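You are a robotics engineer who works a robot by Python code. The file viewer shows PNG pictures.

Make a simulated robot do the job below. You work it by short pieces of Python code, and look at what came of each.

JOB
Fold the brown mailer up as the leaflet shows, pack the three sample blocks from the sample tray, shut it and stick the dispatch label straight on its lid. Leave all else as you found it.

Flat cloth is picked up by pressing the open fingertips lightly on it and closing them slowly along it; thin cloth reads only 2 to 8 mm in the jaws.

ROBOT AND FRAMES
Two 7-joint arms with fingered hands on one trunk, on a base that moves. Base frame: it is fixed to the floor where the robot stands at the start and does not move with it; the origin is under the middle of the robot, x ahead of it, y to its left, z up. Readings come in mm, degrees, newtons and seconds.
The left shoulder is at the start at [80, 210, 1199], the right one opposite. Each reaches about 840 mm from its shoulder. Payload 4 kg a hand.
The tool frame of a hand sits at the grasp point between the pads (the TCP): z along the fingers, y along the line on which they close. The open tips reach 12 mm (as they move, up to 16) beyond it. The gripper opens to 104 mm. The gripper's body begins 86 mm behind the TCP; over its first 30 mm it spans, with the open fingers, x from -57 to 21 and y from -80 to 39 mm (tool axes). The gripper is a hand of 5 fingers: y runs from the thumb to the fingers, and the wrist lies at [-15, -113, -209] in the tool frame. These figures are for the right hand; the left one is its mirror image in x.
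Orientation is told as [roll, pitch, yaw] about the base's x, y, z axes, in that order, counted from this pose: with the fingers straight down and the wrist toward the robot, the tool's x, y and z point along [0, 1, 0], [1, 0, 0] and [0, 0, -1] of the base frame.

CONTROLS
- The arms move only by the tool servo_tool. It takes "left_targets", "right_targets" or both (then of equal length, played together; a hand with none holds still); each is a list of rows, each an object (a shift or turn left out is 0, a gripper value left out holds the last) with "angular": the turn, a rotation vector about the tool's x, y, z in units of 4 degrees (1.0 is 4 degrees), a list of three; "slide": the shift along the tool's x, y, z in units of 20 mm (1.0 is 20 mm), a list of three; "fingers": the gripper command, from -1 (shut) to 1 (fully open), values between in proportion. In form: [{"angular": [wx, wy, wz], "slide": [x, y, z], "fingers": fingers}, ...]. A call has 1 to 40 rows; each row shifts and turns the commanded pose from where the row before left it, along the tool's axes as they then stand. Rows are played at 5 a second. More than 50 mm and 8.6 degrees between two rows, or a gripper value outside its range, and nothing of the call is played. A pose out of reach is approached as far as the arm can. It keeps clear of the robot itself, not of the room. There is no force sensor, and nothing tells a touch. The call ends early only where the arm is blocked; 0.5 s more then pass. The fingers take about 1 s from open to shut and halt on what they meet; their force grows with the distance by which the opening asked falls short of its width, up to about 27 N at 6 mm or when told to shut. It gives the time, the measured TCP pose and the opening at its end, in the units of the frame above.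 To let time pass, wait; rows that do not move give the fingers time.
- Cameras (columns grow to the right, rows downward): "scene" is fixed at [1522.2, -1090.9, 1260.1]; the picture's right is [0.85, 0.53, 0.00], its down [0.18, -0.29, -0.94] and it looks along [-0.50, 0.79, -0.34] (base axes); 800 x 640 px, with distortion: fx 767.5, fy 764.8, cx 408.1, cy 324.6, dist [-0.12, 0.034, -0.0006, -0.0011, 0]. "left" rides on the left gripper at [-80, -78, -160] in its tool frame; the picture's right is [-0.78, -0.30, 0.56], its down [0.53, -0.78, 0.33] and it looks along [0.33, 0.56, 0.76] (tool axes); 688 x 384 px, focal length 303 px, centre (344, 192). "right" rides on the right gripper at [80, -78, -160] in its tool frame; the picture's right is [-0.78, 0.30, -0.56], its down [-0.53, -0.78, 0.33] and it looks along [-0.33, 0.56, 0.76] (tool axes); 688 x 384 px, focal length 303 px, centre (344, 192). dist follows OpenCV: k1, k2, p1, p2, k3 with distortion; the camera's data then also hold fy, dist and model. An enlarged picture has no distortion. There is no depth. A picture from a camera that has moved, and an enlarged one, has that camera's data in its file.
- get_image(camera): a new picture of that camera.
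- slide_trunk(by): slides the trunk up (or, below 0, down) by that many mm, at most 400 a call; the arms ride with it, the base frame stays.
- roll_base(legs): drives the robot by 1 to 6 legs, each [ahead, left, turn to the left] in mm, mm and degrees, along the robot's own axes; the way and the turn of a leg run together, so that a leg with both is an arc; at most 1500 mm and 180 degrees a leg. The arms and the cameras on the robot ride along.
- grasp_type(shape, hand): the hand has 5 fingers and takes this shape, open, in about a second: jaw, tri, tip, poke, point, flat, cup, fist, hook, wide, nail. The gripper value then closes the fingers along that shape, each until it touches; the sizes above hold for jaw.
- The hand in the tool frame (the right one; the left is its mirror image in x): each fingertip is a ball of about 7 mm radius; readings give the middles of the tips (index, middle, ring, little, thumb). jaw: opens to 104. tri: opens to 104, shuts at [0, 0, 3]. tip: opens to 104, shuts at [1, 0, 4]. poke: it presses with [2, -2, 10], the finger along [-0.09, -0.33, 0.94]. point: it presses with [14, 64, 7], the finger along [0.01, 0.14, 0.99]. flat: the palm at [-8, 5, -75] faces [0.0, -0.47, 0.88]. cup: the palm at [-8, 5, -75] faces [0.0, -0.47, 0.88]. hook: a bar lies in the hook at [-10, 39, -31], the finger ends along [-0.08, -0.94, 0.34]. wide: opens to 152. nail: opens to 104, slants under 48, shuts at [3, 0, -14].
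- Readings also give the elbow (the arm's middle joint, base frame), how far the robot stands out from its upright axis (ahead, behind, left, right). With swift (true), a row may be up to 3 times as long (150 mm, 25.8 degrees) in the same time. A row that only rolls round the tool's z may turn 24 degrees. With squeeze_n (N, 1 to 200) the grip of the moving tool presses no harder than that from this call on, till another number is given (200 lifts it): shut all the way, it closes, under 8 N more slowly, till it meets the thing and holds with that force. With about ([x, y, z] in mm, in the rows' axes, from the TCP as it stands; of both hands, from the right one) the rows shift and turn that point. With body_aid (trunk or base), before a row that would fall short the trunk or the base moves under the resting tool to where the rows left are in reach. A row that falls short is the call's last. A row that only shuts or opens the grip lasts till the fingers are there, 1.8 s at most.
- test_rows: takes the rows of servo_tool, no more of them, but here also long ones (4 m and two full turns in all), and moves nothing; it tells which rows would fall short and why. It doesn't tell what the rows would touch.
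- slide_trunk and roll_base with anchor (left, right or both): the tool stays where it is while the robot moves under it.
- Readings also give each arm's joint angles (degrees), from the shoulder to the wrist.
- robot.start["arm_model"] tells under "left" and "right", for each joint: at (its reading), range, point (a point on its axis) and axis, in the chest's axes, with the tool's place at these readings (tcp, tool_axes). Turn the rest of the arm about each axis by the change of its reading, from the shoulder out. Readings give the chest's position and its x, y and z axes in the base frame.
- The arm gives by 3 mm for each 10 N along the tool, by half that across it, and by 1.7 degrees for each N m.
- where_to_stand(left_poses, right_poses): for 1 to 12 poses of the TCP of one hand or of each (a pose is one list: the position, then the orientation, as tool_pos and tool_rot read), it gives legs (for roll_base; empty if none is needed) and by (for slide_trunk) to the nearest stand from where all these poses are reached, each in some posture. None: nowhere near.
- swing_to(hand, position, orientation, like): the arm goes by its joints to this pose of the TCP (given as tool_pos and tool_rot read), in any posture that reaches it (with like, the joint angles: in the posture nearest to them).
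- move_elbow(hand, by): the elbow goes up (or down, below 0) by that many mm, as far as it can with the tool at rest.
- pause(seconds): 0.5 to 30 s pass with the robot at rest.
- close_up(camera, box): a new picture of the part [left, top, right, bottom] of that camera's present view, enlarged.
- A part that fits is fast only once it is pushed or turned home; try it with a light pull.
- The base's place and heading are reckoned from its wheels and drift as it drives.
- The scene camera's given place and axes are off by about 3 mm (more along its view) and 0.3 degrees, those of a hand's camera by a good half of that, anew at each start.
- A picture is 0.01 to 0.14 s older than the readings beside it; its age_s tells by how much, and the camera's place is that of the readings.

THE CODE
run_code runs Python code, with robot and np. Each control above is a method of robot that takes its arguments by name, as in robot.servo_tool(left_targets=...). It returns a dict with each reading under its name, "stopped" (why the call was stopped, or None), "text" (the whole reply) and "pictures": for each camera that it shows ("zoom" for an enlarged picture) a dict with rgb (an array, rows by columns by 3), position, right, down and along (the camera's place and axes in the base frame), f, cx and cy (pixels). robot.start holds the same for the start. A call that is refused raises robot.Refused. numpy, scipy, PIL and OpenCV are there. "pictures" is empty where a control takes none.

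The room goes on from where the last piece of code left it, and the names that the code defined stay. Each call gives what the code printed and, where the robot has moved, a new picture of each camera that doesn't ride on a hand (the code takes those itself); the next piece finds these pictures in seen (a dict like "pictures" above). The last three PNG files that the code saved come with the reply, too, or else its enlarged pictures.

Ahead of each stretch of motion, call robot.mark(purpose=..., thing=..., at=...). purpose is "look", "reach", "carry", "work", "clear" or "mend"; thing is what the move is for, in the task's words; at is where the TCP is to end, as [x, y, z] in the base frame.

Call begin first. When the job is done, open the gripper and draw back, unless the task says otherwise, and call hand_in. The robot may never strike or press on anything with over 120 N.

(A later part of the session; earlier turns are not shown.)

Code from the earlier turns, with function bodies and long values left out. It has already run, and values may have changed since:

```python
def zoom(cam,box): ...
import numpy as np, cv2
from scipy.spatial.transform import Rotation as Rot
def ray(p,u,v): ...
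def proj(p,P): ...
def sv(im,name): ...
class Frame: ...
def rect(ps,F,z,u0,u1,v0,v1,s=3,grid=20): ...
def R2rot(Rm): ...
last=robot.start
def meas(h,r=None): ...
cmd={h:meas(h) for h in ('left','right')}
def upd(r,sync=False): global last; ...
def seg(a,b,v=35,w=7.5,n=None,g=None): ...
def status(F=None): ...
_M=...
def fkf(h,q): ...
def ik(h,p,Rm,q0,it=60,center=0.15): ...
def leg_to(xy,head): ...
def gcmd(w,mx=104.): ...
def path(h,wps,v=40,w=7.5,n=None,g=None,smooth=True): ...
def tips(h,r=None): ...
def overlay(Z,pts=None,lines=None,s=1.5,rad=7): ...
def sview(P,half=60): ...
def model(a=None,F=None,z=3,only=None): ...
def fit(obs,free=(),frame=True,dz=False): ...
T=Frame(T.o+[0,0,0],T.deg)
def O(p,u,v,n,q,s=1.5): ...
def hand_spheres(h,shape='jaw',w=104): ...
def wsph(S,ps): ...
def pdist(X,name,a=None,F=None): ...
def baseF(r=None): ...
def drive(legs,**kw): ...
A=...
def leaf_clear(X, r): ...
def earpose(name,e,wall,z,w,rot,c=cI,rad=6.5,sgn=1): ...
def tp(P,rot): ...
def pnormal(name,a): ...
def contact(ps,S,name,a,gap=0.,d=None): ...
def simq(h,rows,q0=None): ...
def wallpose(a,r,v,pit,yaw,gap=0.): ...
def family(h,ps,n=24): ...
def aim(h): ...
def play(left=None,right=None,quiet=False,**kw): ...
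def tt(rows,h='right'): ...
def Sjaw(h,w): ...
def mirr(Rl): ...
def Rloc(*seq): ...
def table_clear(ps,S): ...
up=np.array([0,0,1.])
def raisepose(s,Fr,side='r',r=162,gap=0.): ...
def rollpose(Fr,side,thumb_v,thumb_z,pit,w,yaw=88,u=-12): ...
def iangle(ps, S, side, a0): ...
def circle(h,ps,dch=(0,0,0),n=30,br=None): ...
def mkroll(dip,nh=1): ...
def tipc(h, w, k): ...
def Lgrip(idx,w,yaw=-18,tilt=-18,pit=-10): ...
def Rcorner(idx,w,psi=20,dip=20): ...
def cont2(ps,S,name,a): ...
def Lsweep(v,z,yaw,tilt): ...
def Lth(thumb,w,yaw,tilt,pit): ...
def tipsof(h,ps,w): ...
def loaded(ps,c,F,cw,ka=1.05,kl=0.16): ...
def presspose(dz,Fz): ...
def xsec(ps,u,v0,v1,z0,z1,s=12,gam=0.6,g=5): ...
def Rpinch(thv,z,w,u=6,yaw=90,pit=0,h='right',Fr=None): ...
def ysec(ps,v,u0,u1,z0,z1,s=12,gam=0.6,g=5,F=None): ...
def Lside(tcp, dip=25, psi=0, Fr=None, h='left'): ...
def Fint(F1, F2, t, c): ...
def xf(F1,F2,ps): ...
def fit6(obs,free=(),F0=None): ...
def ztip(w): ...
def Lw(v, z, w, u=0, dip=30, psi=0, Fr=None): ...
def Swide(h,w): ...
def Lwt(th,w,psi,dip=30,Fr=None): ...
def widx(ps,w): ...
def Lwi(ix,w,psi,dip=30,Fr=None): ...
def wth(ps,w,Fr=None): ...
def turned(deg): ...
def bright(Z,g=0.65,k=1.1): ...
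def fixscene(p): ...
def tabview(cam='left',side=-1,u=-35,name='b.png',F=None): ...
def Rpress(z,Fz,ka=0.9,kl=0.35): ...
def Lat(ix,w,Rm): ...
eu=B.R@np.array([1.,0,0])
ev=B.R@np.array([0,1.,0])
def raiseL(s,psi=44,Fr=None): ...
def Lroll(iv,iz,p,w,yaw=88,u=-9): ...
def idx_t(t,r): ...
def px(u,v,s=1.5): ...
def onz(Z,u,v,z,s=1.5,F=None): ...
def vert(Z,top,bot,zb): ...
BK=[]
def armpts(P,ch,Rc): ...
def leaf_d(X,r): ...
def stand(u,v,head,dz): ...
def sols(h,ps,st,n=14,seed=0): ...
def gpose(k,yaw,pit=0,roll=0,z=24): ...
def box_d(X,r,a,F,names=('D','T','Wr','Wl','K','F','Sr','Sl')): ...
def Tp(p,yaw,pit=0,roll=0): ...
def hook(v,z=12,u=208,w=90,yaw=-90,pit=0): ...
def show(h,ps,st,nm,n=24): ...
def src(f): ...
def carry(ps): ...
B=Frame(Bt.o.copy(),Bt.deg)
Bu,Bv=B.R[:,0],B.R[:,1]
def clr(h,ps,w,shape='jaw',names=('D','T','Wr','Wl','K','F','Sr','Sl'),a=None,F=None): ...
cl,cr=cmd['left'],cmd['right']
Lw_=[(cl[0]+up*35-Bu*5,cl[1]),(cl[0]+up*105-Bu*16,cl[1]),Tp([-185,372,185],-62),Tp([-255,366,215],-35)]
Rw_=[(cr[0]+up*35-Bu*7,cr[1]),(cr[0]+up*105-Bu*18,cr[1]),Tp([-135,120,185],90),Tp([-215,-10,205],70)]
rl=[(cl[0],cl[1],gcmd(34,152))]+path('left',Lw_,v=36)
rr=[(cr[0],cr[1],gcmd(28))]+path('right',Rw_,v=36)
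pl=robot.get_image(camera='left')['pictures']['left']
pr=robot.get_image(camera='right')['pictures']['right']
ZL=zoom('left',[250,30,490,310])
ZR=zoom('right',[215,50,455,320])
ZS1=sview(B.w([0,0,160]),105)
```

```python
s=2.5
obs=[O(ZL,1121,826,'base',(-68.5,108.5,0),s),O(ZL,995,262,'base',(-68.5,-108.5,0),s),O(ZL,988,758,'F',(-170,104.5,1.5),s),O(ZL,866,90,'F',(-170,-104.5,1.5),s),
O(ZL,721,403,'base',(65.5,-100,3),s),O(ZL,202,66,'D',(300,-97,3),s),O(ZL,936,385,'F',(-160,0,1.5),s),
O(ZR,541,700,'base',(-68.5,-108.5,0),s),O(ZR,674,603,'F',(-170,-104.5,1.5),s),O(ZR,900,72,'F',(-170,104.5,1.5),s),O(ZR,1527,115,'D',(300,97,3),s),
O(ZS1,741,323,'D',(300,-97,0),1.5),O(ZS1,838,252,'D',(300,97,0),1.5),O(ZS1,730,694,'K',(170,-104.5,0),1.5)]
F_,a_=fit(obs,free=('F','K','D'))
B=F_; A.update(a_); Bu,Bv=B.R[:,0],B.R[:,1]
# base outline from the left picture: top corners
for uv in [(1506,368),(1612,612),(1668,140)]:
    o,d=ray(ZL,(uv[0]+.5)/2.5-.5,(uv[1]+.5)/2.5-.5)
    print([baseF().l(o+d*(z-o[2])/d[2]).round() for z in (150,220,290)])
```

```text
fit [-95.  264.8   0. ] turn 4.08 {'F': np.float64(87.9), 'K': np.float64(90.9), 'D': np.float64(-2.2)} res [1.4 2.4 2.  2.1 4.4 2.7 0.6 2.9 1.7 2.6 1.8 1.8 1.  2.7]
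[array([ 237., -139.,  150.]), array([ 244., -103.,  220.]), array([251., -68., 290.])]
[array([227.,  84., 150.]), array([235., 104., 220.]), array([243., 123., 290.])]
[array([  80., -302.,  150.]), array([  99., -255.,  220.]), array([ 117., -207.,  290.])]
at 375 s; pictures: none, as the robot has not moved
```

```python
Bt=B
def Bp(p,yaw=0,pit=0,roll=0): return (B.w(p),B.R@Rloc(('x',roll),('y',pit),('z',yaw)))
def gp(k,yaw,d=400,z=24,pit=0,roll=0): return (T.w([BK[k][0][0],BK[k][0][1]+d,z]),T.R@Rloc(('x',roll),('y',pit),('z',yaw)))
print(BK)
ks=list(BK.keys()) if isinstance(BK,dict) else list(range(3))
for st_ in [(-480,50,28,-30),(-465,30,25,-30),(-465,10,25,-20)]:
    st=stand(*st_); print(st_,T.l(st[0]+st[1]@[80,-210,0]).round())
    show('right',hook(-499),st,'hook')
    show('right',hook(-300),st,'mid')
    show('right',hook(-100),st,'end')
    show('right',hook(-100,yaw=-70),st,'end70')
    show('right',gp(ks[0],0),st,'b1')
    show('right',gp(ks[1],-96),st,'b2')
    show('right',gp(ks[1],-6),st,'b2w')
    show('right',gp(ks[2],-18),st,'b3')
    show('right',Bp([-6,60,24]),st,'boxL')
    show('right',Bp([-6,60,150]),st,'boxLup')
```

```text
[(array([ 201.8, -529.9,   30. ]), np.float64(0.05906465761209745)), (array([ 221.8, -604.3,   30. ]), np.float64(83.57585965202651)), (array([ 202.5, -696.2,   30. ]), np.float64(-18.426632828731044))]
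(-480, 50, 28, -30) [-313.  -99.  397.]
hook 21 (array([ -75., -199.,  246.]), 95, 234, array([ 51.,  64.,   9.,  19., -44., -68.,  73.])) | worst low: leaf 65 box 201
mid 21 (array([-104., -105.,  184.]), 222, 144, array([ 30.,  49.,   5.,  45., -41., -90.,  83.])) | worst low: leaf 149 box 80
end 21 (array([-91., -31., 209.]), 301, 36, array([  11.,   55.,   -2.,   34.,  -34., -100.,  106.])) | worst low: leaf 243 box 2
end70 23 (array([-142.,  -40.,  159.]), 296, 28, array([  9.,  41.,   1.,  57., -38., -96.,  83.])) | worst low: leaf 205 box -14
b1 24 (array([-191., -118.,  124.]), 204, 167, array([ 36.,  29.,  -2.,  79.,   5., -71.,  -6.])) | worst low: leaf 154 box 96
b2 21 (array([-81., -94., 209.]), 237, 125, array([ 27.,  55.,   1.,  36., -38., -95.,  95.])) | worst low: leaf 174 box 70
b2w 24 (array([-168., -132.,  138.]), 165, 196, array([ 41.,  34.,   3.,  71.,   4., -68., -10.])) | worst low: leaf 125 box 128
b3 24 (array([-170., -157.,  140.]), 106, 226, array([ 50.,  35.,   3.,  69.,   2., -67.,  -7.])) | worst low: leaf 80 box 128
boxL 24 (array([-306.,   34.,  128.]), 380, 21, array([-56.,  30.,  12.,  77., -40., -91.,  63.])) | worst low: leaf 344 box 21
boxLup 18 (array([-263.,   79.,  162.]), 383, 86, array([ -46.,   42.,   -3.,   85.,  -35., -111.,   55.])) | worst low: leaf 376 box 65
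(-465, 30, 25, -30) [-306. -128.  397.]
hook 21 (array([ -84., -217.,  218.]), 88, 249, array([ 47.,  57.,   2.,  30., -37., -74.,  73.])) | worst low: leaf 49 box 187
mid 21 (array([-104., -127.,  177.]), 205, 161, array([ 25.,  47.,   2.,  48., -39., -93.,  86.])) | worst low: leaf 126 box 95
end 21 (array([-84., -50., 213.]), 279, 49, array([   5.,   56.,   -5.,   32.,  -31., -102.,  109.])) | worst low: leaf 229 box 12
end70 23 (array([-136.,  -57.,  162.]), 278, 37, array([  2.,  42.,   1.,  56., -38., -97.,  86.])) | worst low: leaf 188 box -5
b1 24 (array([-191., -145.,  121.]), 194, 179, array([ 32.,  27.,  -6.,  81.,   3., -71.,  -0.])) | worst low: leaf 129 box 116
b2 21 (array([ -80., -109.,  203.]), 223, 137, array([ 20.,  54.,   2.,  38., -38., -97.,  97.])) | worst low: leaf 152 box 81
b2w 24 (array([-171., -157.,  132.]), 157, 212, array([ 36.,  32.,  -1.,  74.,   3., -69.,  -5.])) | worst low: leaf 109 box 149
b3 24 (array([-173., -170.,  132.]), 104, 239, array([ 42.,  32.,   4.,  74.,  -0., -69.,  -4.])) | worst low: leaf 73 box 147
boxL 24 (array([-299.,   27.,  140.]), 360, 21, array([-60.,  35.,  12.,  70., -41., -90.,  65.])) | worst low: leaf 332 box 21
boxLup 23 (array([-256.,   67.,  175.]), 361, 93, array([ -50.,   46.,   -4.,   78.,  -35., -109.,   58.])) | worst low: leaf 350 box 78
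(-465, 10, 25, -20) [-306. -148.  407.]
hook 21 (array([ -84., -217.,  219.]), 88, 249, array([ 43.,  55.,   9.,  32., -43., -74.,  73.])) | worst low: leaf 38 box 194
mid 21 (array([-105., -141.,  186.]), 192, 170, array([ 23.,  46.,   1.,  47., -38., -94.,  89.])) | worst low: leaf 117 box 110
end 21 (array([-81., -59., 233.]), 270, 60, array([   3.,   58.,   -5.,   26.,  -29., -100.,  113.])) | worst low: leaf 230 box 29
end70 23 (array([-134.,  -70.,  176.]), 265, 45, array([  1.,  43.,   0.,  52., -37., -97.,  90.])) | worst low: leaf 182 box 5
b1 24 (array([-194., -151.,  129.]), 190, 181, array([ 26.,  26.,  -2.,  80.,   0., -69.,   1.])) | worst low: leaf 118 box 130
b2 21 (array([ -80., -121.,  214.]), 211, 148, array([ 18.,  54.,   1.,  36., -37., -97., 100.])) | worst low: leaf 145 box 91
b2w 24 (array([-176., -172.,  139.]), 149, 222, array([ 35.,  30.,  -2.,  74.,   2., -68.,  -1.])) | worst low: leaf 101 box 133
b3 24 (array([-180., -184.,  138.]), 101, 252, array([ 41.,  30.,   3.,  75.,  -1., -68.,  -1.])) | worst low: leaf 68 box 164
boxL 24 (array([-298.,   21.,  159.]), 352, 21, array([-60.,  38.,  12.,  63., -42., -87.,  68.])) | worst low: leaf 326 box 21
boxLup 24 (array([-256.,   54.,  192.]), 352, 93, array([ -51.,   48.,   -4.,   72.,  -34., -106.,   61.])) | worst low: leaf 341 box 93
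at 375 s; pictures: none, as the robot has not moved
```

```python
rl=path('left',[Tp([-205,374,195],-55),Tp([-262,360,215],-30)],n=6,g=None)
rr=path('right',[Tp([-190,60,195],88),Tp([-235,-60,205],80)],n=6,g=gcmd(88))
print(tt(rl,'left'),'|',tt(rr,'right'))
o=simq('right',rr); q1=o[-1][0]; print(q1.round())
ch=np.array(last['chest position']); Rc=np.array(last['chest axes']).T
tgt=Tp([-215,-225,190],-35)
qt,e,ea,P=ik('right',Rc.T@(tgt[0]-ch),Rc.T@tgt[1],np.array([10,25,0,100,0,-85,20.]),it=40,center=0.0); print(qt.round(),e,ea,T.l(ch+Rc@P[3]).round())
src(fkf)
for t in np.linspace(0,1,9):
    out=fkf('right',q1+(qt-q1)*t); print(T.l(ch+Rc@out[0]).round())
```

```text
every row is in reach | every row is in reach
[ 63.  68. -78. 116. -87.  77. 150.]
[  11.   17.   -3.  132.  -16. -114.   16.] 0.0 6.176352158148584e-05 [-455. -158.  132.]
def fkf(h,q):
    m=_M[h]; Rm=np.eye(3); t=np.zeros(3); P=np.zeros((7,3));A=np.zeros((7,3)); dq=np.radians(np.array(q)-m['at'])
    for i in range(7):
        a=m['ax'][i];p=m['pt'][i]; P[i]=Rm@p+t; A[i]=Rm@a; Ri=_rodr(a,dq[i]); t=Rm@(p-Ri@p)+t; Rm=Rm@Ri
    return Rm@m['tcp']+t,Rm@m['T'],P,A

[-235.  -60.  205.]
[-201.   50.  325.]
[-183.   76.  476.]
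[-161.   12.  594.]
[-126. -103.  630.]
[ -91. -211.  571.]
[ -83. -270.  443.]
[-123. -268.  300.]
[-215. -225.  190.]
at 375 s; pictures: scene
```

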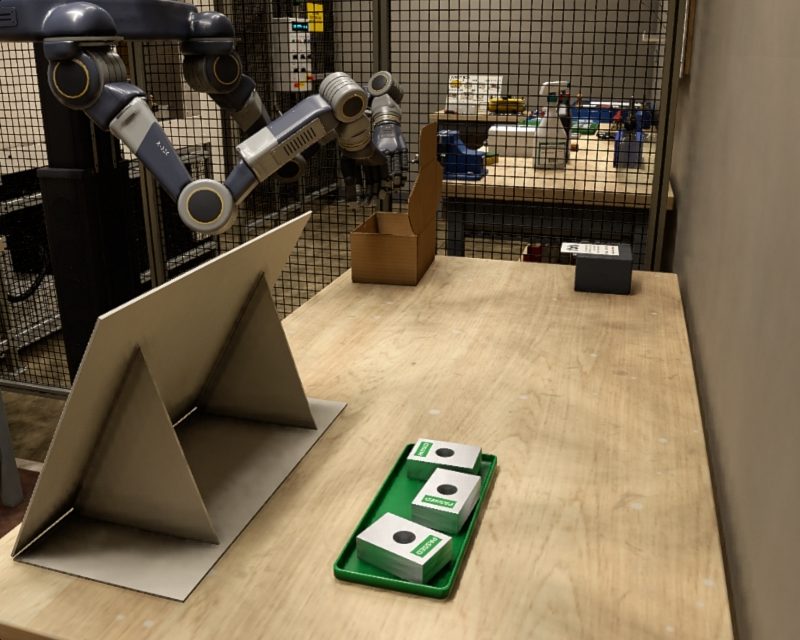

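```python
def qpose(h,q):
    ch=np.array(last['chest position']); Rc=np.array(last['chest axes']).T
    p,Rm,P,_=fkf(h,q); return (ch+Rc@p,Rc@Rm),armpts(P,ch,Rc)
def qclr(h,q,w=88):
    ps,Ap=qpose(h,q); X,r_=wsph(hand_spheres(h,'jaw',w),ps); X=np.vstack([X,Ap[:,:3]]); r_=np.r_[r_,Ap[:,3]]
    Q=T.l(X); tz=(Q[:,2]-r_)[Q[:,0]>-250].min(initial=999)
    return T.l(ps[0]).round(),round(leaf_d(X,r_)),round(box_d(X,r_,A,B)),round(tz)
q0=np.array(last['right_joint angles'])
qm=np.array([4,34,-22,92,-128,85,133.]); qa=np.array([4,22,-12,84,-128,42,130.]); qb=np.array([8,42,0,58,-10,-45,20.])
for a,b in ((q0,qm),(qm,qa),(qa,qb)):
    for t in np.linspace(0,1,6): print(qclr('right',a+(b-a)*t))
    print()
for q in (qm,qa,qb):
    ps,_=qpose('right',q); print(T.l(ps[0]).round(),(T.R.T@ps[1]).T.round(2))
```

```text
(array([-136.,  126.,  174.]), 295, 61, 163)
(array([-131.,  121.,  171.]), 291, 58, 158)
(array([-125.,  115.,  170.]), 288, 53, 154)
(array([-120.,  108.,  170.]), 286, 47, 151)
(array([-115.,  101.,  171.]), 286, 41, 149)
(array([-111.,   94.,  173.]), 287, 36, 149)

(array([-111.,   94.,  173.]), 287, 36, 149)
(array([-83.,  96., 171.]), 292, 8, 141)
(array([-56.,  91., 168.]), 278, -7, 134)
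(array([-30.,  79., 163.]), 265, -8, 126)
(array([ -5.,  61., 157.]), 252, 7, 116)
(array([ 17.,  36., 148.]), 240, 33, 105)

(array([ 17.,  36., 148.]), 240, 33, 105)
(array([ 81.,  -8., 227.]), 216, 111, 165)
(array([130., -99., 267.]), 192, 128, 154)
(array([ 155., -197.,  244.]), 149, 156, 161)
(array([ 152., -253.,  175.]), 119, 187, 130)
(array([ 127., -242.,  101.]), 111, 198, 74)

[-111.   94.  173.] [[-1.   0.2 -0.1]
 [ 0.2  0.9  0.3]
 [ 0.1  0.2 -1. ]]
[ 17.  36. 148.] [[-0.6  0.8 -0.1]
 [ 0.6  0.5  0.6]
 [ 0.5  0.4 -0.8]]
[ 127. -242.  101.] [[ 0.4  0.9  0.1]
 [ 0.9 -0.4  0.3]
 [ 0.3 -0.  -0.9]]
at 375 s; pictures: none, as the robot has not moved
```

```python
qm=np.array([20,36,-22,88,-128,80,133.]); qa=np.array([22,30,-16,78,-128,40,130.]); qb=np.array([6,46,0,62,-12,-42,25.])
for a,b in ((q0,qm),(qm,qa),(qa,qb)):
    for t in np.linspace(0,1,5): print(qclr('right',a+(b-a)*t))
    print()
for q in (qm,qa,qb):
    ps,_=qpose('right',q); print(T.l(ps[0]).round(),(T.R.T@ps[1]).T.round(2).tolist())
wp=[qpose('right',q0+(qm-q0)*0.5)[0],qpose('right',qm)[0],qpose('right',(qm+qa)/2)[0],qpose('right',qa)[0]]
rr=path('right',wp,v=42,w=7.8,g=gcmd(88)); print(len(rr),tt(rr,'right'))
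rl=path('left',[Tp([-205,374,195],-55),Tp([-262,360,215],-30)],n=len(rr)); print(tt(rl,'left'))
# after an anchored drive
st=stand(-468,35,26,0); show('right',qpose('right',qb)[0],st,'after')
```

```text
(array([-136.,  126.,  174.]), 295, 61, 163)
(array([-105.,   93.,  172.]), 280, 32, 157)
(array([-77.,  55., 171.]), 269, 1, 153)
(array([-52.,  13., 173.]), 236, 14, 150)
(array([-32., -34., 176.]), 199, 61, 150)

(array([-32., -34., 176.]), 199, 61, 150)
(array([  2., -48., 177.]), 181, 88, 145)
(array([ 34., -69., 177.]), 164, 127, 141)
(array([ 62., -98., 176.]), 148, 169, 136)
(array([  83., -133.,  173.]), 133, 201, 130)

(array([  83., -133.,  173.]), 133, 201, 130)
(array([ 131., -157.,  283.]), 130, 195, 174)
(array([ 156., -228.,  324.]), 114, 211, 186)
(array([ 168., -271.,  276.]), 106, 227, 179)
(array([ 161., -225.,  193.]), 126, 212, 158)

[-32. -34. 176.] [[-0.84, 0.54, -0.11], [0.49, 0.82, 0.29], [0.24, 0.19, -0.95]]
[  83. -133.  173.] [[-0.39, 0.91, -0.12], [0.67, 0.37, 0.64], [0.63, 0.16, -0.76]]
[ 161. -225.  193.] [[0.33, 0.92, 0.2], [0.79, -0.39, 0.48], [0.52, -0.0, -0.85]]
10 every row is in reach
every row is in reach
after 24 (array([-271., -132.,  129.]), 126, 234, array([ 42.,  11.,  -1., 113.,   1., -57.,  12.])) | worst low: leaf 126 box 165
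at 375 s; pictures: scene
```

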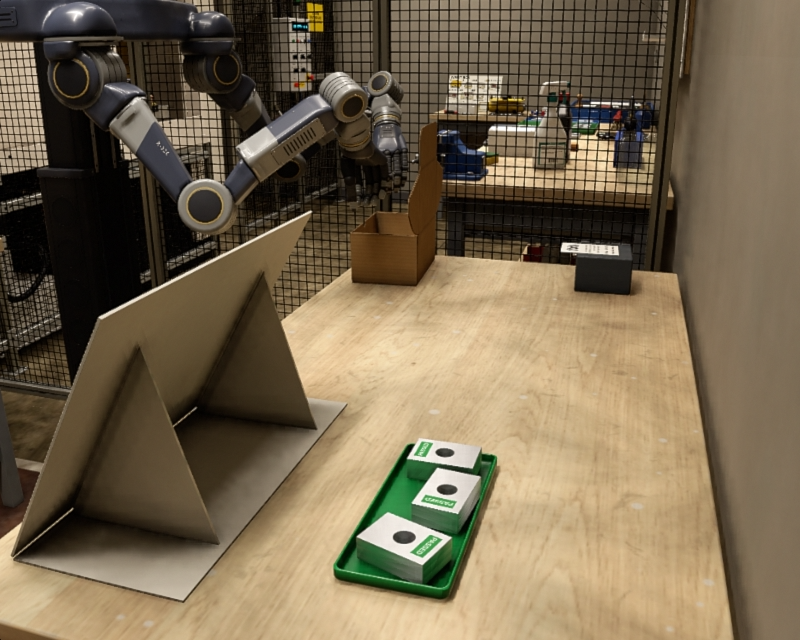

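```python
wp=[(T.w([-128,30,178]),qpose('right',q0+(qm-q0)*0.5)[0][1]),(T.w([-65,-65,178]),qpose('right',qm)[0][1]),(T.w([20,-110,176]),qpose('right',(qm+qa)/2)[0][1]),qpose('right',qa)[0]]
rr=path('right',wp,v=42,w=7.8,g=gcmd(88)); print(len(rr),tt(rr,'right'))
rl=path('left',[Tp([-205,374,195],-55),Tp([-262,360,215],-30)],n=len(rr)-2); print(tt(rl,'left'))
cs=[min(clr('right',x,88).values()) for x in rr]; print(cs)
if min(cs)>30:
    robot.mark(purpose='reach',thing='sample tray',at=[float(x) for x in rr[-1][0]])
    play(rl,rr,quiet=True); status(T)
    qa=np.array(last['right_joint angles'])
    for t in np.linspace(0,1,5): print(qclr('right',qa+(qb-qa)*t))
```

```text
11 every row is in reach
every row is in reach
[56, 55, 53, 60, 81, 100, 121, 149, 173, 192, 201]
left tcp [-260.   360.8  213.7] err [ 2.   0.8 -1.3] aerr 0.3 w 34.3 wide q [  91.   40.  -55.  128.   70. -105.  -18.] elb [-537.  456.  188.]
right tcp [  84.7 -132.5  174.1] err [1.3 0.9 0.9] aerr 0.4 w 88.2 jaw q [  10.   29.    2.   79. -131.   45.  124.] elb [-395. -167.  153.]
(array([  81., -133.,  176.]), 134, 203, 132)
(array([ 130., -155.,  287.]), 133, 193, 172)
(array([ 155., -225.,  327.]), 118, 208, 184)
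(array([ 168., -267.,  277.]), 109, 225, 178)
(array([ 161., -225.,  193.]), 126, 213, 158)
at 379 s; pictures: scene
```

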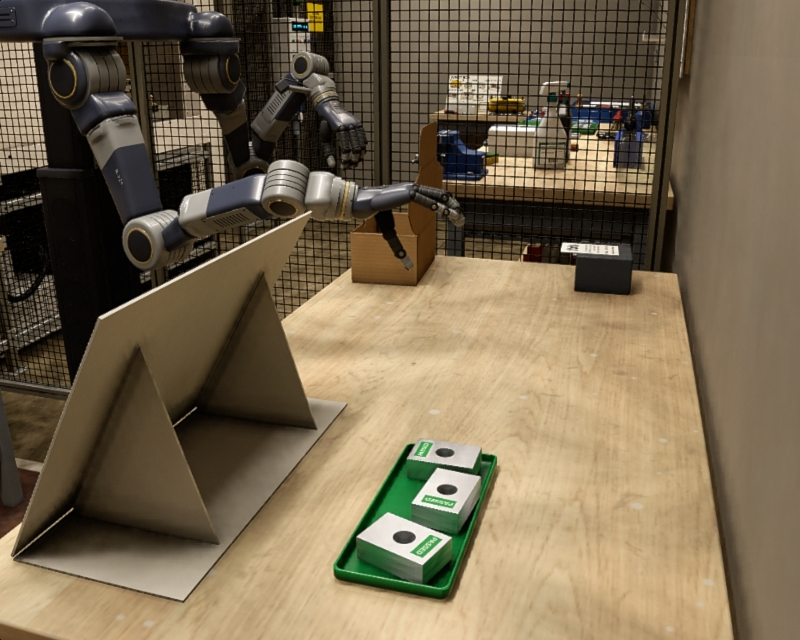

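```python
qb=np.array([2,46,4,60,-14,-44,30.])
tg=qpose('right',qb)[0]; print(T.l(tg[0]),qclr('right',qb))
robot.mark(purpose='reach',thing='sample tray',at=[float(x) for x in tg[0]])
try:
    r=upd(robot.swing_to(hand='right',position=[float(x) for x in tg[0]],orientation=[float(x) for x in R2rot(tg[1])],like=[float(x) for x in qb]))
    cmd['right']=tg; print(r['stopped'],r['time']); status(T)
except robot.Refused as e: print('refused',e)
```

```text
[ 159.1 -202.6  170.7] (array([ 159., -203.,  171.]), 142, 200, 140)
None 382.6
left tcp [-259.9  360.8  213.7] err [ 2.1  0.8 -1.3] aerr 0.3 w 34.3 wide q [  91.   40.  -55.  128.   70. -105.  -18.] elb [-537.  456.  188.]
right tcp [ 159.9 -202.3  171. ] err [0.8 0.3 0.3] aerr 0.5 w 88.2 jaw q [  3.  46.   3.  61. -14. -45.  31.] elb [-321. -154.  202.]
at 383 s; pictures: scene
```

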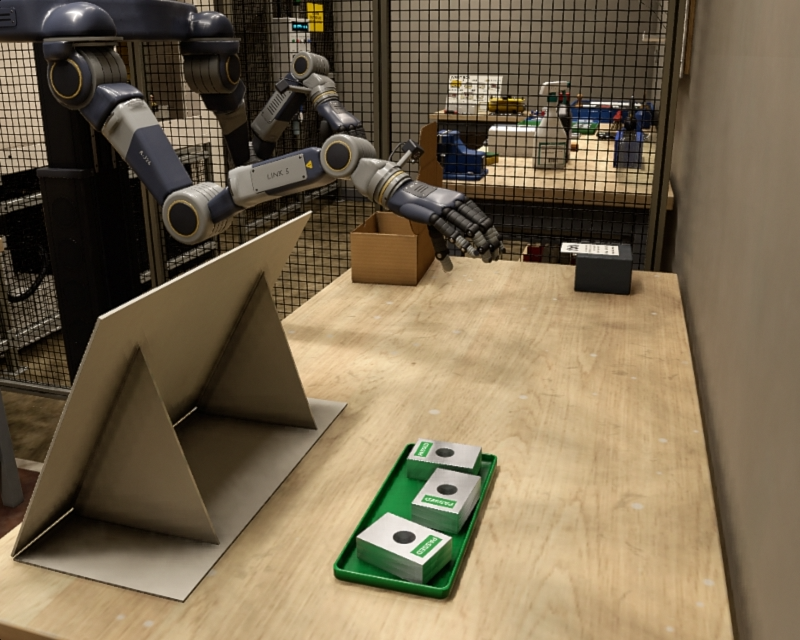

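```python
pr0=robot.get_image(camera='right')['pictures']['right']
leg=leg_to(T.w([-468,35,0]),T.deg+26); print(leg)
robot.mark(purpose='reach',thing='sample tray',at=[float(x) for x in cmd['right'][0]])
drive([leg],anchor='right'); status(T)
pr=robot.get_image(camera='right')['pictures']['right']
def blk(c,yaw,z0=3):
    Fq=Frame(T.w([c[0],c[1],0]),T.deg+yaw); return [[Fq.w([a*37.15,b*24.6,z]) for a,b in ((1,1),(1,-1),(-1,-1),(-1,1))] for z in (z0+27,)]
def traylines(d=(0,0)):
    L=[[T.w([u+d[0],v+d[1],12]) for u,v in ((145,-489),(256,-489),(256,-741),(145,-741))]]
    for c,y in BK: L+=blk(c[:2]+np.array(d),y)
    return L
sv(np.vstack([overlay(pr0,lines=traylines()),overlay(pr,lines=traylines())]),'a.png')
print(last['text'][-600:])
```

```text
[122.82487268364132, -59.994612301945146, 26.060000000000002]
base [-468.1   31.4] head 26.74 None
left tcp [-301.   450.1  213.8] err [-2.   3.6 -1.2] aerr 0.3 w 34.3 wide q [  91.   40.  -55.  128.   70. -105.  -18.] elb [-591.  412.  183.]
right tcp [ 158.1 -196.9  171.6] err [-1.1  5.6  0.9] aerr 0.9 w 88.2 jaw q [ 24.  10.  17. 113.  -1. -60.  16.] elb [-273. -114.  127.]
1.0]
right_tool_pos: [1013.5, -113.5, 969.6]
right_tool_rot: [17.7, -23.4, -12.2]
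right_grip_width: 88.2
right_shape: jaw
right_fingertips: [[6.1, 50.7, 4.4], [-11.1, 50.4, 4.4], [-27.0, 52.3, -0.3], [-42.8, 50.1, -14.9], [-0.1, -52.1, 3.2]]
right_joint angles: [23.7, 10.3, 17.1, 113.0, -1.0, -60.1, 15.9]
right_elbow: [577.3, -159.9, 924.8]
trunk travel left (down, up): [-598.0, 242.0]
robot x, y, heading: [348.0, -77.8, 43.7]
stands out: [503.0, 270.0, 467.0, 562.0]
chest position: [346.1, -74.4, 1224.1]
chest axes: [[0.7248, 0.6889, -0.0012], [-0.6889, 0.7248, -0.0002], [0.0008, 0.001, 1.0]]
at 387 s; pictures: scene, a.png
```

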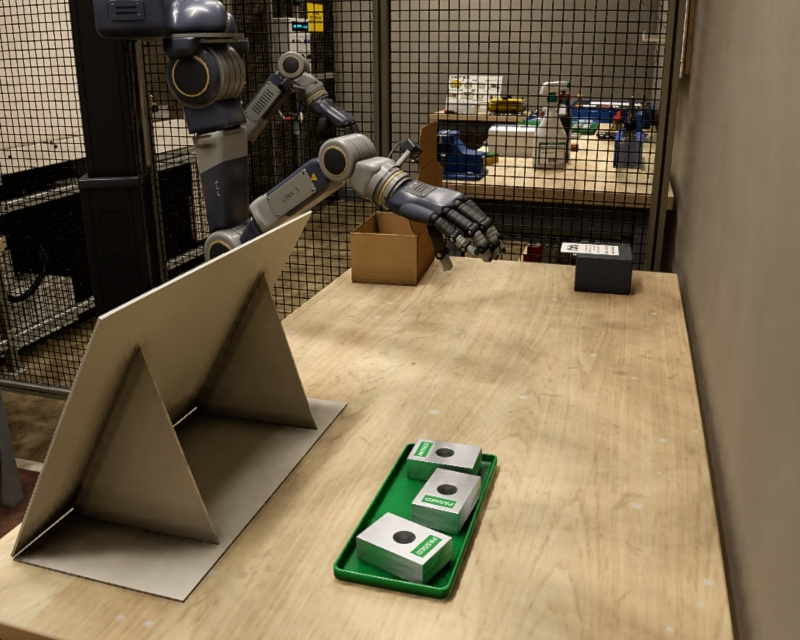

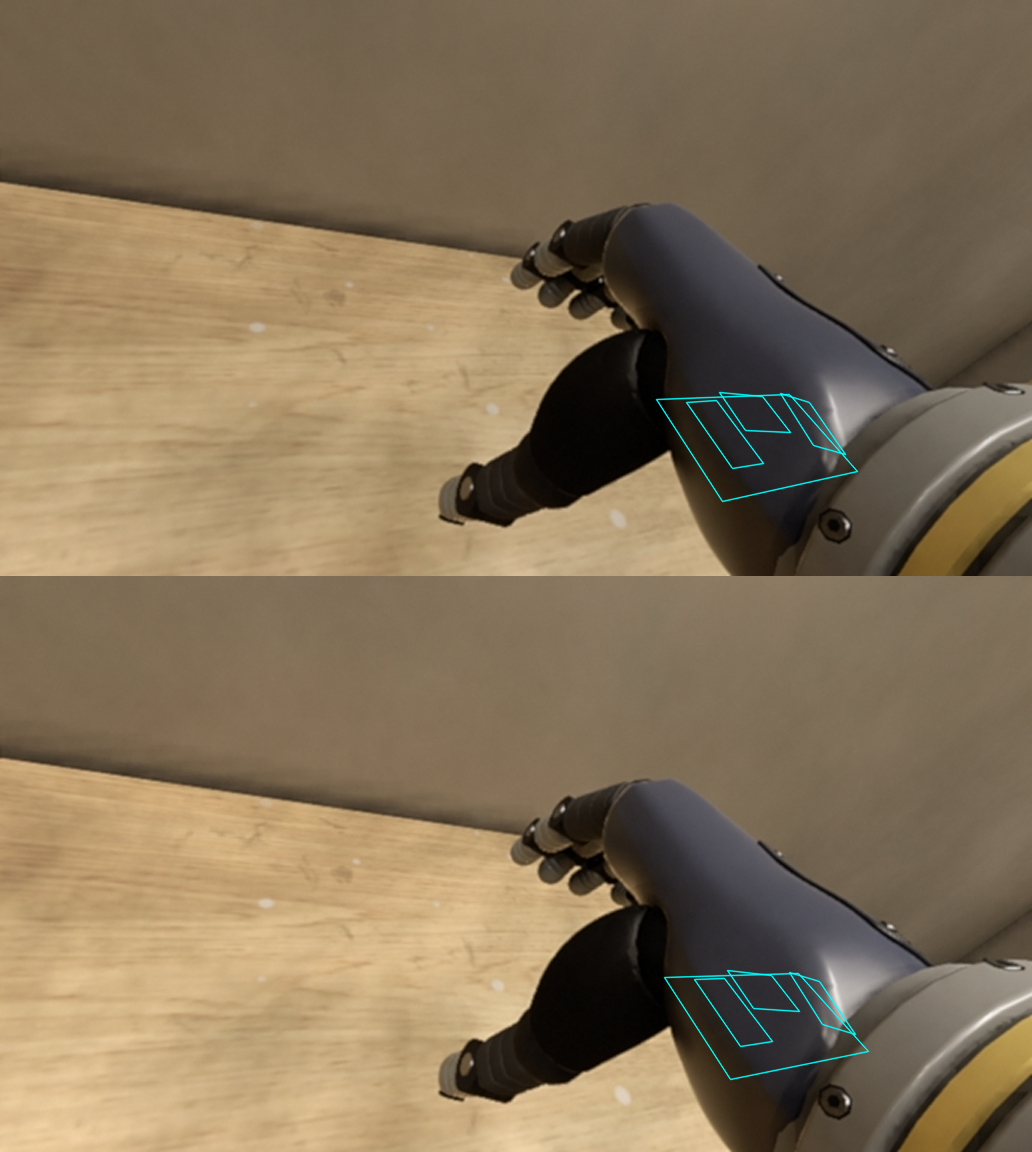

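```python
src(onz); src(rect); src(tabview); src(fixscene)
def spot(p,u,v,rad=9):
    g=p['rgb'][:,:,2].astype(float); u0,v0=int(round(u)),int(round(v)); w=g[v0-rad:v0+rad+1,u0-rad:u0+rad+1]; w=np.maximum(w-np.median(w)-0.4*(w.max()-np.median(w)),0)
    yy,xx=np.mgrid[-rad:rad+1,-rad:rad+1]; return u0+(w*xx).sum()/w.sum(),v0+(w*yy).sum()/w.sum()
def onT(p,u,v,z=0):
    o,d=ray(p,u,v); return T.l(o+d*((T.o[2]+z-o[2])/d[2]))
P1=[];P2=[]
for a,b in zip([(257,327),(492,409),(618,518),(348,285),(431,327)],[(266,327),(498,410),(622,519),(356,285),(437,328)]):
    x1=onT(pr0,*spot(pr0,a[0]/1.5,a[1]/1.5)); x2=onT(pr,*spot(pr,b[0]/1.5,b[1]/1.5)); P1.append(x1);P2.append(x2); print(x1,x2-x1)
for h in ('left','right'):
    r_,P=aim(h); print(h,T.R.T@(P-tips(h)).mean(0))
```

```text
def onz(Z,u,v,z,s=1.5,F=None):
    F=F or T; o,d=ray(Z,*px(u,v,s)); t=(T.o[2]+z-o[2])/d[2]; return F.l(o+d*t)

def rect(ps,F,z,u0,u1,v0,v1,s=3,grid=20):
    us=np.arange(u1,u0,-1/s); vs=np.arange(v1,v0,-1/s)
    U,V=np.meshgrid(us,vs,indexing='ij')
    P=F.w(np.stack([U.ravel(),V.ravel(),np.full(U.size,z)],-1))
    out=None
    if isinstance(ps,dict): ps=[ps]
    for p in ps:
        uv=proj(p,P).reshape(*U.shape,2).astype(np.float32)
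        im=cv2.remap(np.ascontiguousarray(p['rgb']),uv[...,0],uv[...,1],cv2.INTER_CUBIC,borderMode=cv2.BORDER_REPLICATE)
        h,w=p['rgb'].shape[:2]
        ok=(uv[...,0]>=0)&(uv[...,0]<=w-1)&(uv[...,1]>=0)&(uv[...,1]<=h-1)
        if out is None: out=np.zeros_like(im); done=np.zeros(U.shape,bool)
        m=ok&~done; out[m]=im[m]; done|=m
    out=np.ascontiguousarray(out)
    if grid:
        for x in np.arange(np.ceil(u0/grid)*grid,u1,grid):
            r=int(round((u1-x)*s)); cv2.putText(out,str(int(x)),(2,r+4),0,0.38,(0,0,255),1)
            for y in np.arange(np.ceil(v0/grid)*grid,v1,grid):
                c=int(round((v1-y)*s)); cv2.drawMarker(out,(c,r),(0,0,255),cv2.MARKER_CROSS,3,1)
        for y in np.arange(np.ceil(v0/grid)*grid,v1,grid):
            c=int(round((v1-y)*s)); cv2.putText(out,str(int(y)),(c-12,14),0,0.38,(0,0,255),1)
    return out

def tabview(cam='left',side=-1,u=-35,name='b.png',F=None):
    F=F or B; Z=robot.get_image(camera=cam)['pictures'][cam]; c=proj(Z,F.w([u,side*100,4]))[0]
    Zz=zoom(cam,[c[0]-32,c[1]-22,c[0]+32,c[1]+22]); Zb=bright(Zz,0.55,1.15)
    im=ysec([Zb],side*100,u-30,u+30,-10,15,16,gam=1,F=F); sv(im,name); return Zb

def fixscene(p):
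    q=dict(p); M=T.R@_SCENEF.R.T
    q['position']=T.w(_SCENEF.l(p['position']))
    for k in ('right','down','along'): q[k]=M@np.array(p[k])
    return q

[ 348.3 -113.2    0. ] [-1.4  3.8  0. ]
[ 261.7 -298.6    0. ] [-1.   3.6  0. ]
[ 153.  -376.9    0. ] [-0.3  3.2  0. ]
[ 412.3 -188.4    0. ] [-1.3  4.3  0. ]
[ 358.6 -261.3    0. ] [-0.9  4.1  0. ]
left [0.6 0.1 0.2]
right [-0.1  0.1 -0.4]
at 387 s; pictures: scene
```

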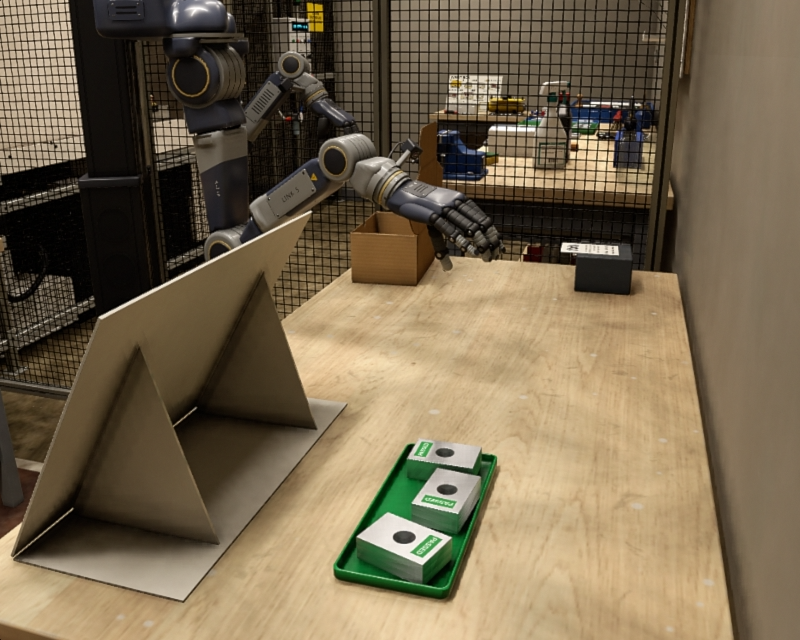

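```python
def reanchor(P1,P2,maxdeg=1.0):
    """P1: where things are in T; P2: where they are seen now (T coordinates). Moves T and B."""
    global T,B,Bt,eu,ev,Bu,Bv
    P1=np.array(P1)[:,:2];P2=np.array(P2)[:,:2]; c1,c2=P1.mean(0),P2.mean(0); a=P1-c1;b=P2-c2
    th=np.degrees(np.arctan2((a[:,0]*b[:,1]-a[:,1]*b[:,0]).sum(),(a*b).sum())); th=float(np.clip(th,-maxdeg,maxdeg))
    Q=Rot.from_euler('z',th,degrees=True).as_matrix(); o=np.r_[c2,0]-Q@np.r_[c1,0]
    bl=T.l(B.o); bd=B.deg-T.deg
    T=Frame(T.w(o),T.deg+th); B=Frame(T.w(bl),T.deg+bd); Bt=B; eu,ev=T.R[:,0],T.R[:,1]; Bu,Bv=B.R[:,0],B.R[:,1]
    print('shift',o.round(1),'turn %.2f'%th)
reanchor(P1,P2)
for h in cmd: cmd[h]=meas(h)
pre=hook(-492,z=62); 
rows=path('right',[Tp([200,-330,120],-60,-8),pre],v=42,w=7.8)
print(len(rows),tt(rows)); 
rows2=rows+seg(pre,hook(-499))+seg(hook(-499),hook(-130),v=30)
print(len(rows2),tt(rows2))
for x,o in zip(rows2,simq('right',rows2)):
    Ap=armpts(o[2],np.zeros(3),np.eye(3)); print(T.l(x[0]).round(),o[0].round(),round(o[1]),T.l(o[2][3]).round(),round(leaf_d(Ap[:,:3],Ap[:,3])),round(box_d(Ap[:,:3],Ap[:,3],A,B)))
```

```text
shift [-2.   2.6  0. ] turn 0.23
10 every row is in reach
25 every row is in reach
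[ 166. -223.  163.] [ 23.  14.  17. 109.  -9. -64.  20.] 0 [-248. -110.  131.] 138 208
[ 173. -245.  154.] [ 23.  19.  18. 104. -16. -67.  24.] 0 [-225. -108.  137.] 135 199
[ 180. -268.  145.] [ 23.  24.  19.  98. -23. -70.  27.] 0 [-201. -106.  144.] 134 190
[ 188. -290.  136.] [ 23.  29.  21.  92. -30. -73.  29.] 0 [-176. -104.  155.] 135 181
[ 195. -313.  127.] [ 23.  34.  23.  84. -37. -74.  32.] 0 [-150. -102.  169.] 140 169
[ 200. -336.  117.] [ 24.  40.  26.  75. -44. -74.  36.] 0 [-126. -102.  185.] 144 156
[ 202. -362.  104.] [ 25.  44.  30.  67. -48. -73.  41.] 0 [-108. -106.  198.] 141 151
[ 204. -388.   91.] [ 28.  49.  33.  59. -54. -72.  48.] 0 [ -90. -116.  215.] 142 154
[ 206. -414.   78.] [ 32.  54.  35.  49. -59. -72.  55.] 0 [ -72. -133.  236.] 131 168
[ 208. -440.   66.] [ 38.  60.  36.  35. -63. -71.  64.] 0 [ -57. -159.  261.] 116 196
[ 208. -443.   40.] [ 40.  59.  36.  31. -65. -68.  67.] 0 [ -59. -166.  259.] 112 202
[ 208. -447.   16.] [ 42.  59.  36.  25. -66. -64.  71.] 0 [ -60. -175.  259.] 107 212
[ 208. -419.   16.] [ 37.  56.  37.  31. -65. -67.  71.] 0 [ -65. -152.  247.] 130 187
[ 208. -390.   16.] [ 32.  54.  38.  36. -65. -69.  71.] 0 [ -70. -131.  239.] 152 166
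[ 208. -362.   16.] [ 28.  53.  40.  39. -66. -71.  72.] 0 [ -75. -111.  232.] 174 147
[ 208. -333.   16.] [ 23.  52.  42.  42. -67. -73.  74.] 0 [-79. -93. 228.] 195 131
[ 208. -305.   16.] [ 19.  51.  43.  44. -68. -75.  75.] 0 [-84. -75. 226.] 216 116
[ 208. -277.   16.] [ 14.  51.  46.  45. -70. -76.  77.] 0 [-89. -58. 226.] 237 103
[ 208. -248.   16.] [ 10.  51.  48.  46. -72. -78.  79.] 0 [-93. -42. 227.] 255 92
[ 208. -220.   16.] [  6.  51.  50.  46. -74. -79.  82.] 0 [-97. -26. 230.] 275 79
[ 208. -192.   16.] [  2.  52.  52.  45. -76. -80.  84.] 0 [-100.  -11.  234.] 296 66
[ 208. -163.   16.] [ -1.  54.  54.  44. -78. -81.  87.] 0 [-103.    2.  239.] 318 54
[ 208. -135.   16.] [ -4.  55.  56.  42. -81. -82.  91.] 0 [-105.   15.  246.] 336 43
[ 208. -106.   16.] [ -6.  57.  58.  40. -83. -83.  94.] 0 [-106.   25.  253.] 342 33
[208. -78.  16.] [ -7.  58.  59.  36. -85. -84.  98.] 0 [-106.   34.  261.] 346 25
at 387 s; pictures: scene
```

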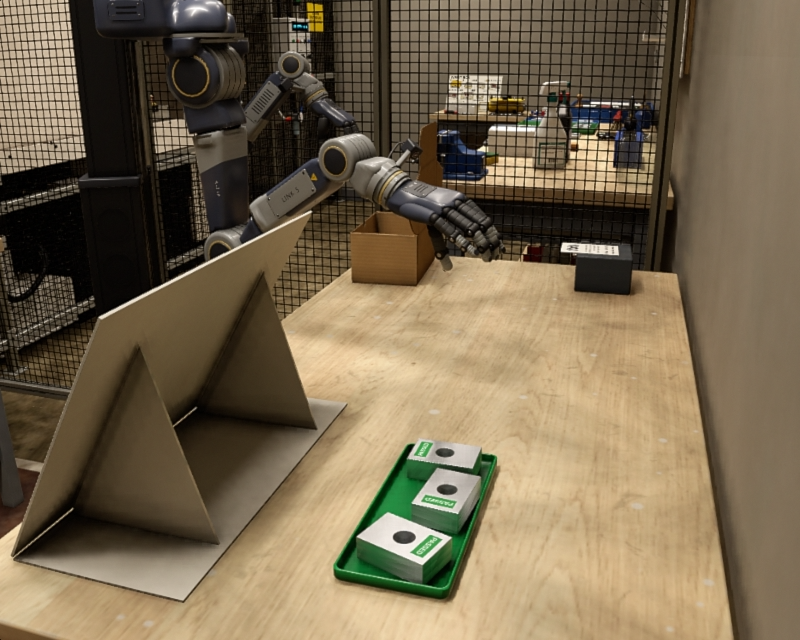

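```python
robot.mark(purpose='reach',thing='sample tray',at=[float(x) for x in hook(-499)[0]])
play(right=rows,quiet=True); status(T)
pr=robot.get_image(camera='right')['pictures']['right']
Z=sview(T.w([200,-520,30]),90)
sv(overlay(pr,pts=tips('right'),lines=traylines(),s=2),'a.png'); sv(overlay(Z,pts=tips('right'),lines=traylines()),'b.png')
print(T.l(tips('right')))
```

```text
left tcp [-295.4  448.1  214.2] err [ 1.9 -0.6  0.4] aerr 0.1 w 34.3 wide q [  91.   40.  -55.  128.   70. -105.  -18.] elb [-588.  411.  187.]
right tcp [ 207.1 -442.2   65.1] err [-0.9 -2.2 -0.4] aerr 0.4 w 88.2 jaw q [ 42.  58.  23.  36. -52. -74.  66.] elb [ -68. -177.  247.]
[[ 212.8 -493.    60.8]
 [ 195.6 -492.5   60.8]
 [ 179.7 -494.3   65.6]
 [ 164.  -492.    80.2]
 [ 207.3 -390.1   61.8]]
at 389 s; pictures: scene, a.png, b.png
```

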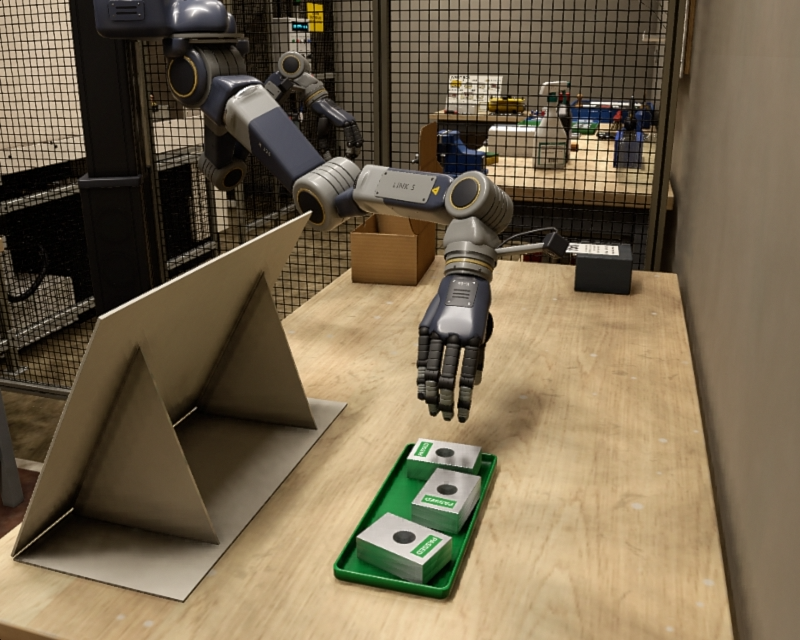

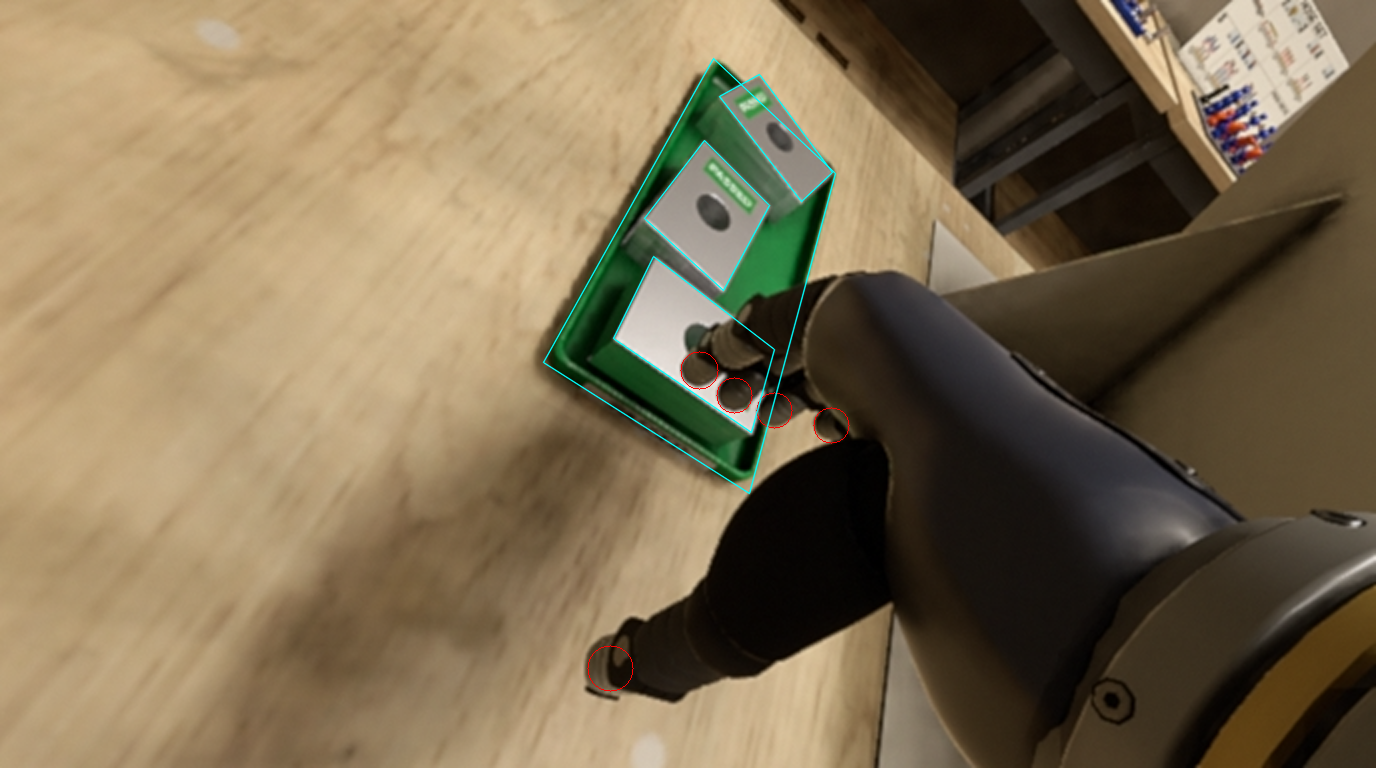

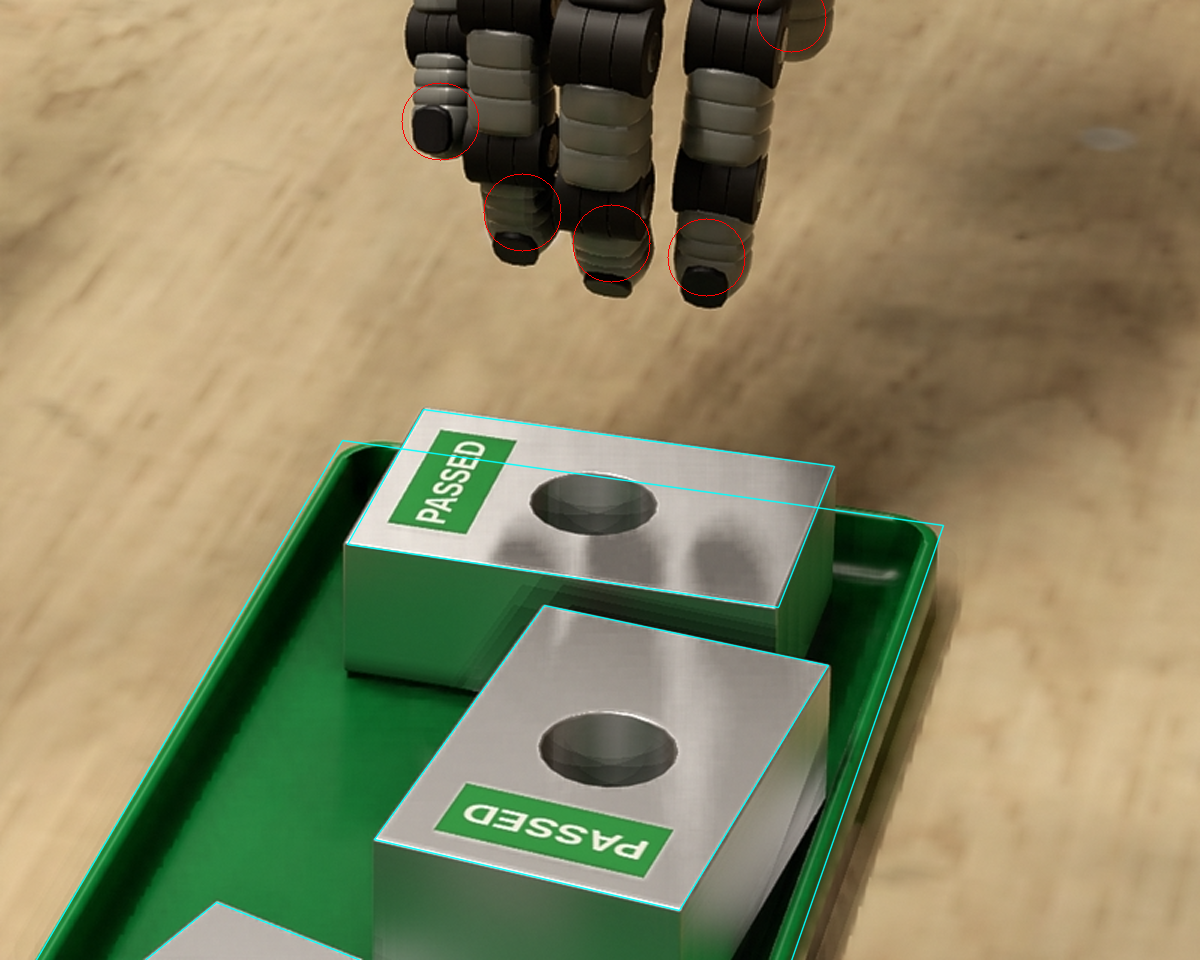

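```python
c=proj(pr,T.w([200,-500,12]))[0]
Zr=zoom('right',[c[0]-80,c[1]-50,c[0]+80,c[1]+50]); Zb=bright(Zr,0.6,1.1)
sv(overlay(Zb,s=2),'a.png')
sv(rect([Zb],T,12,135,265,-525,-475,s=9,grid=10),'b.png')
```

```text
at 389 s; pictures: a.png, b.png
```

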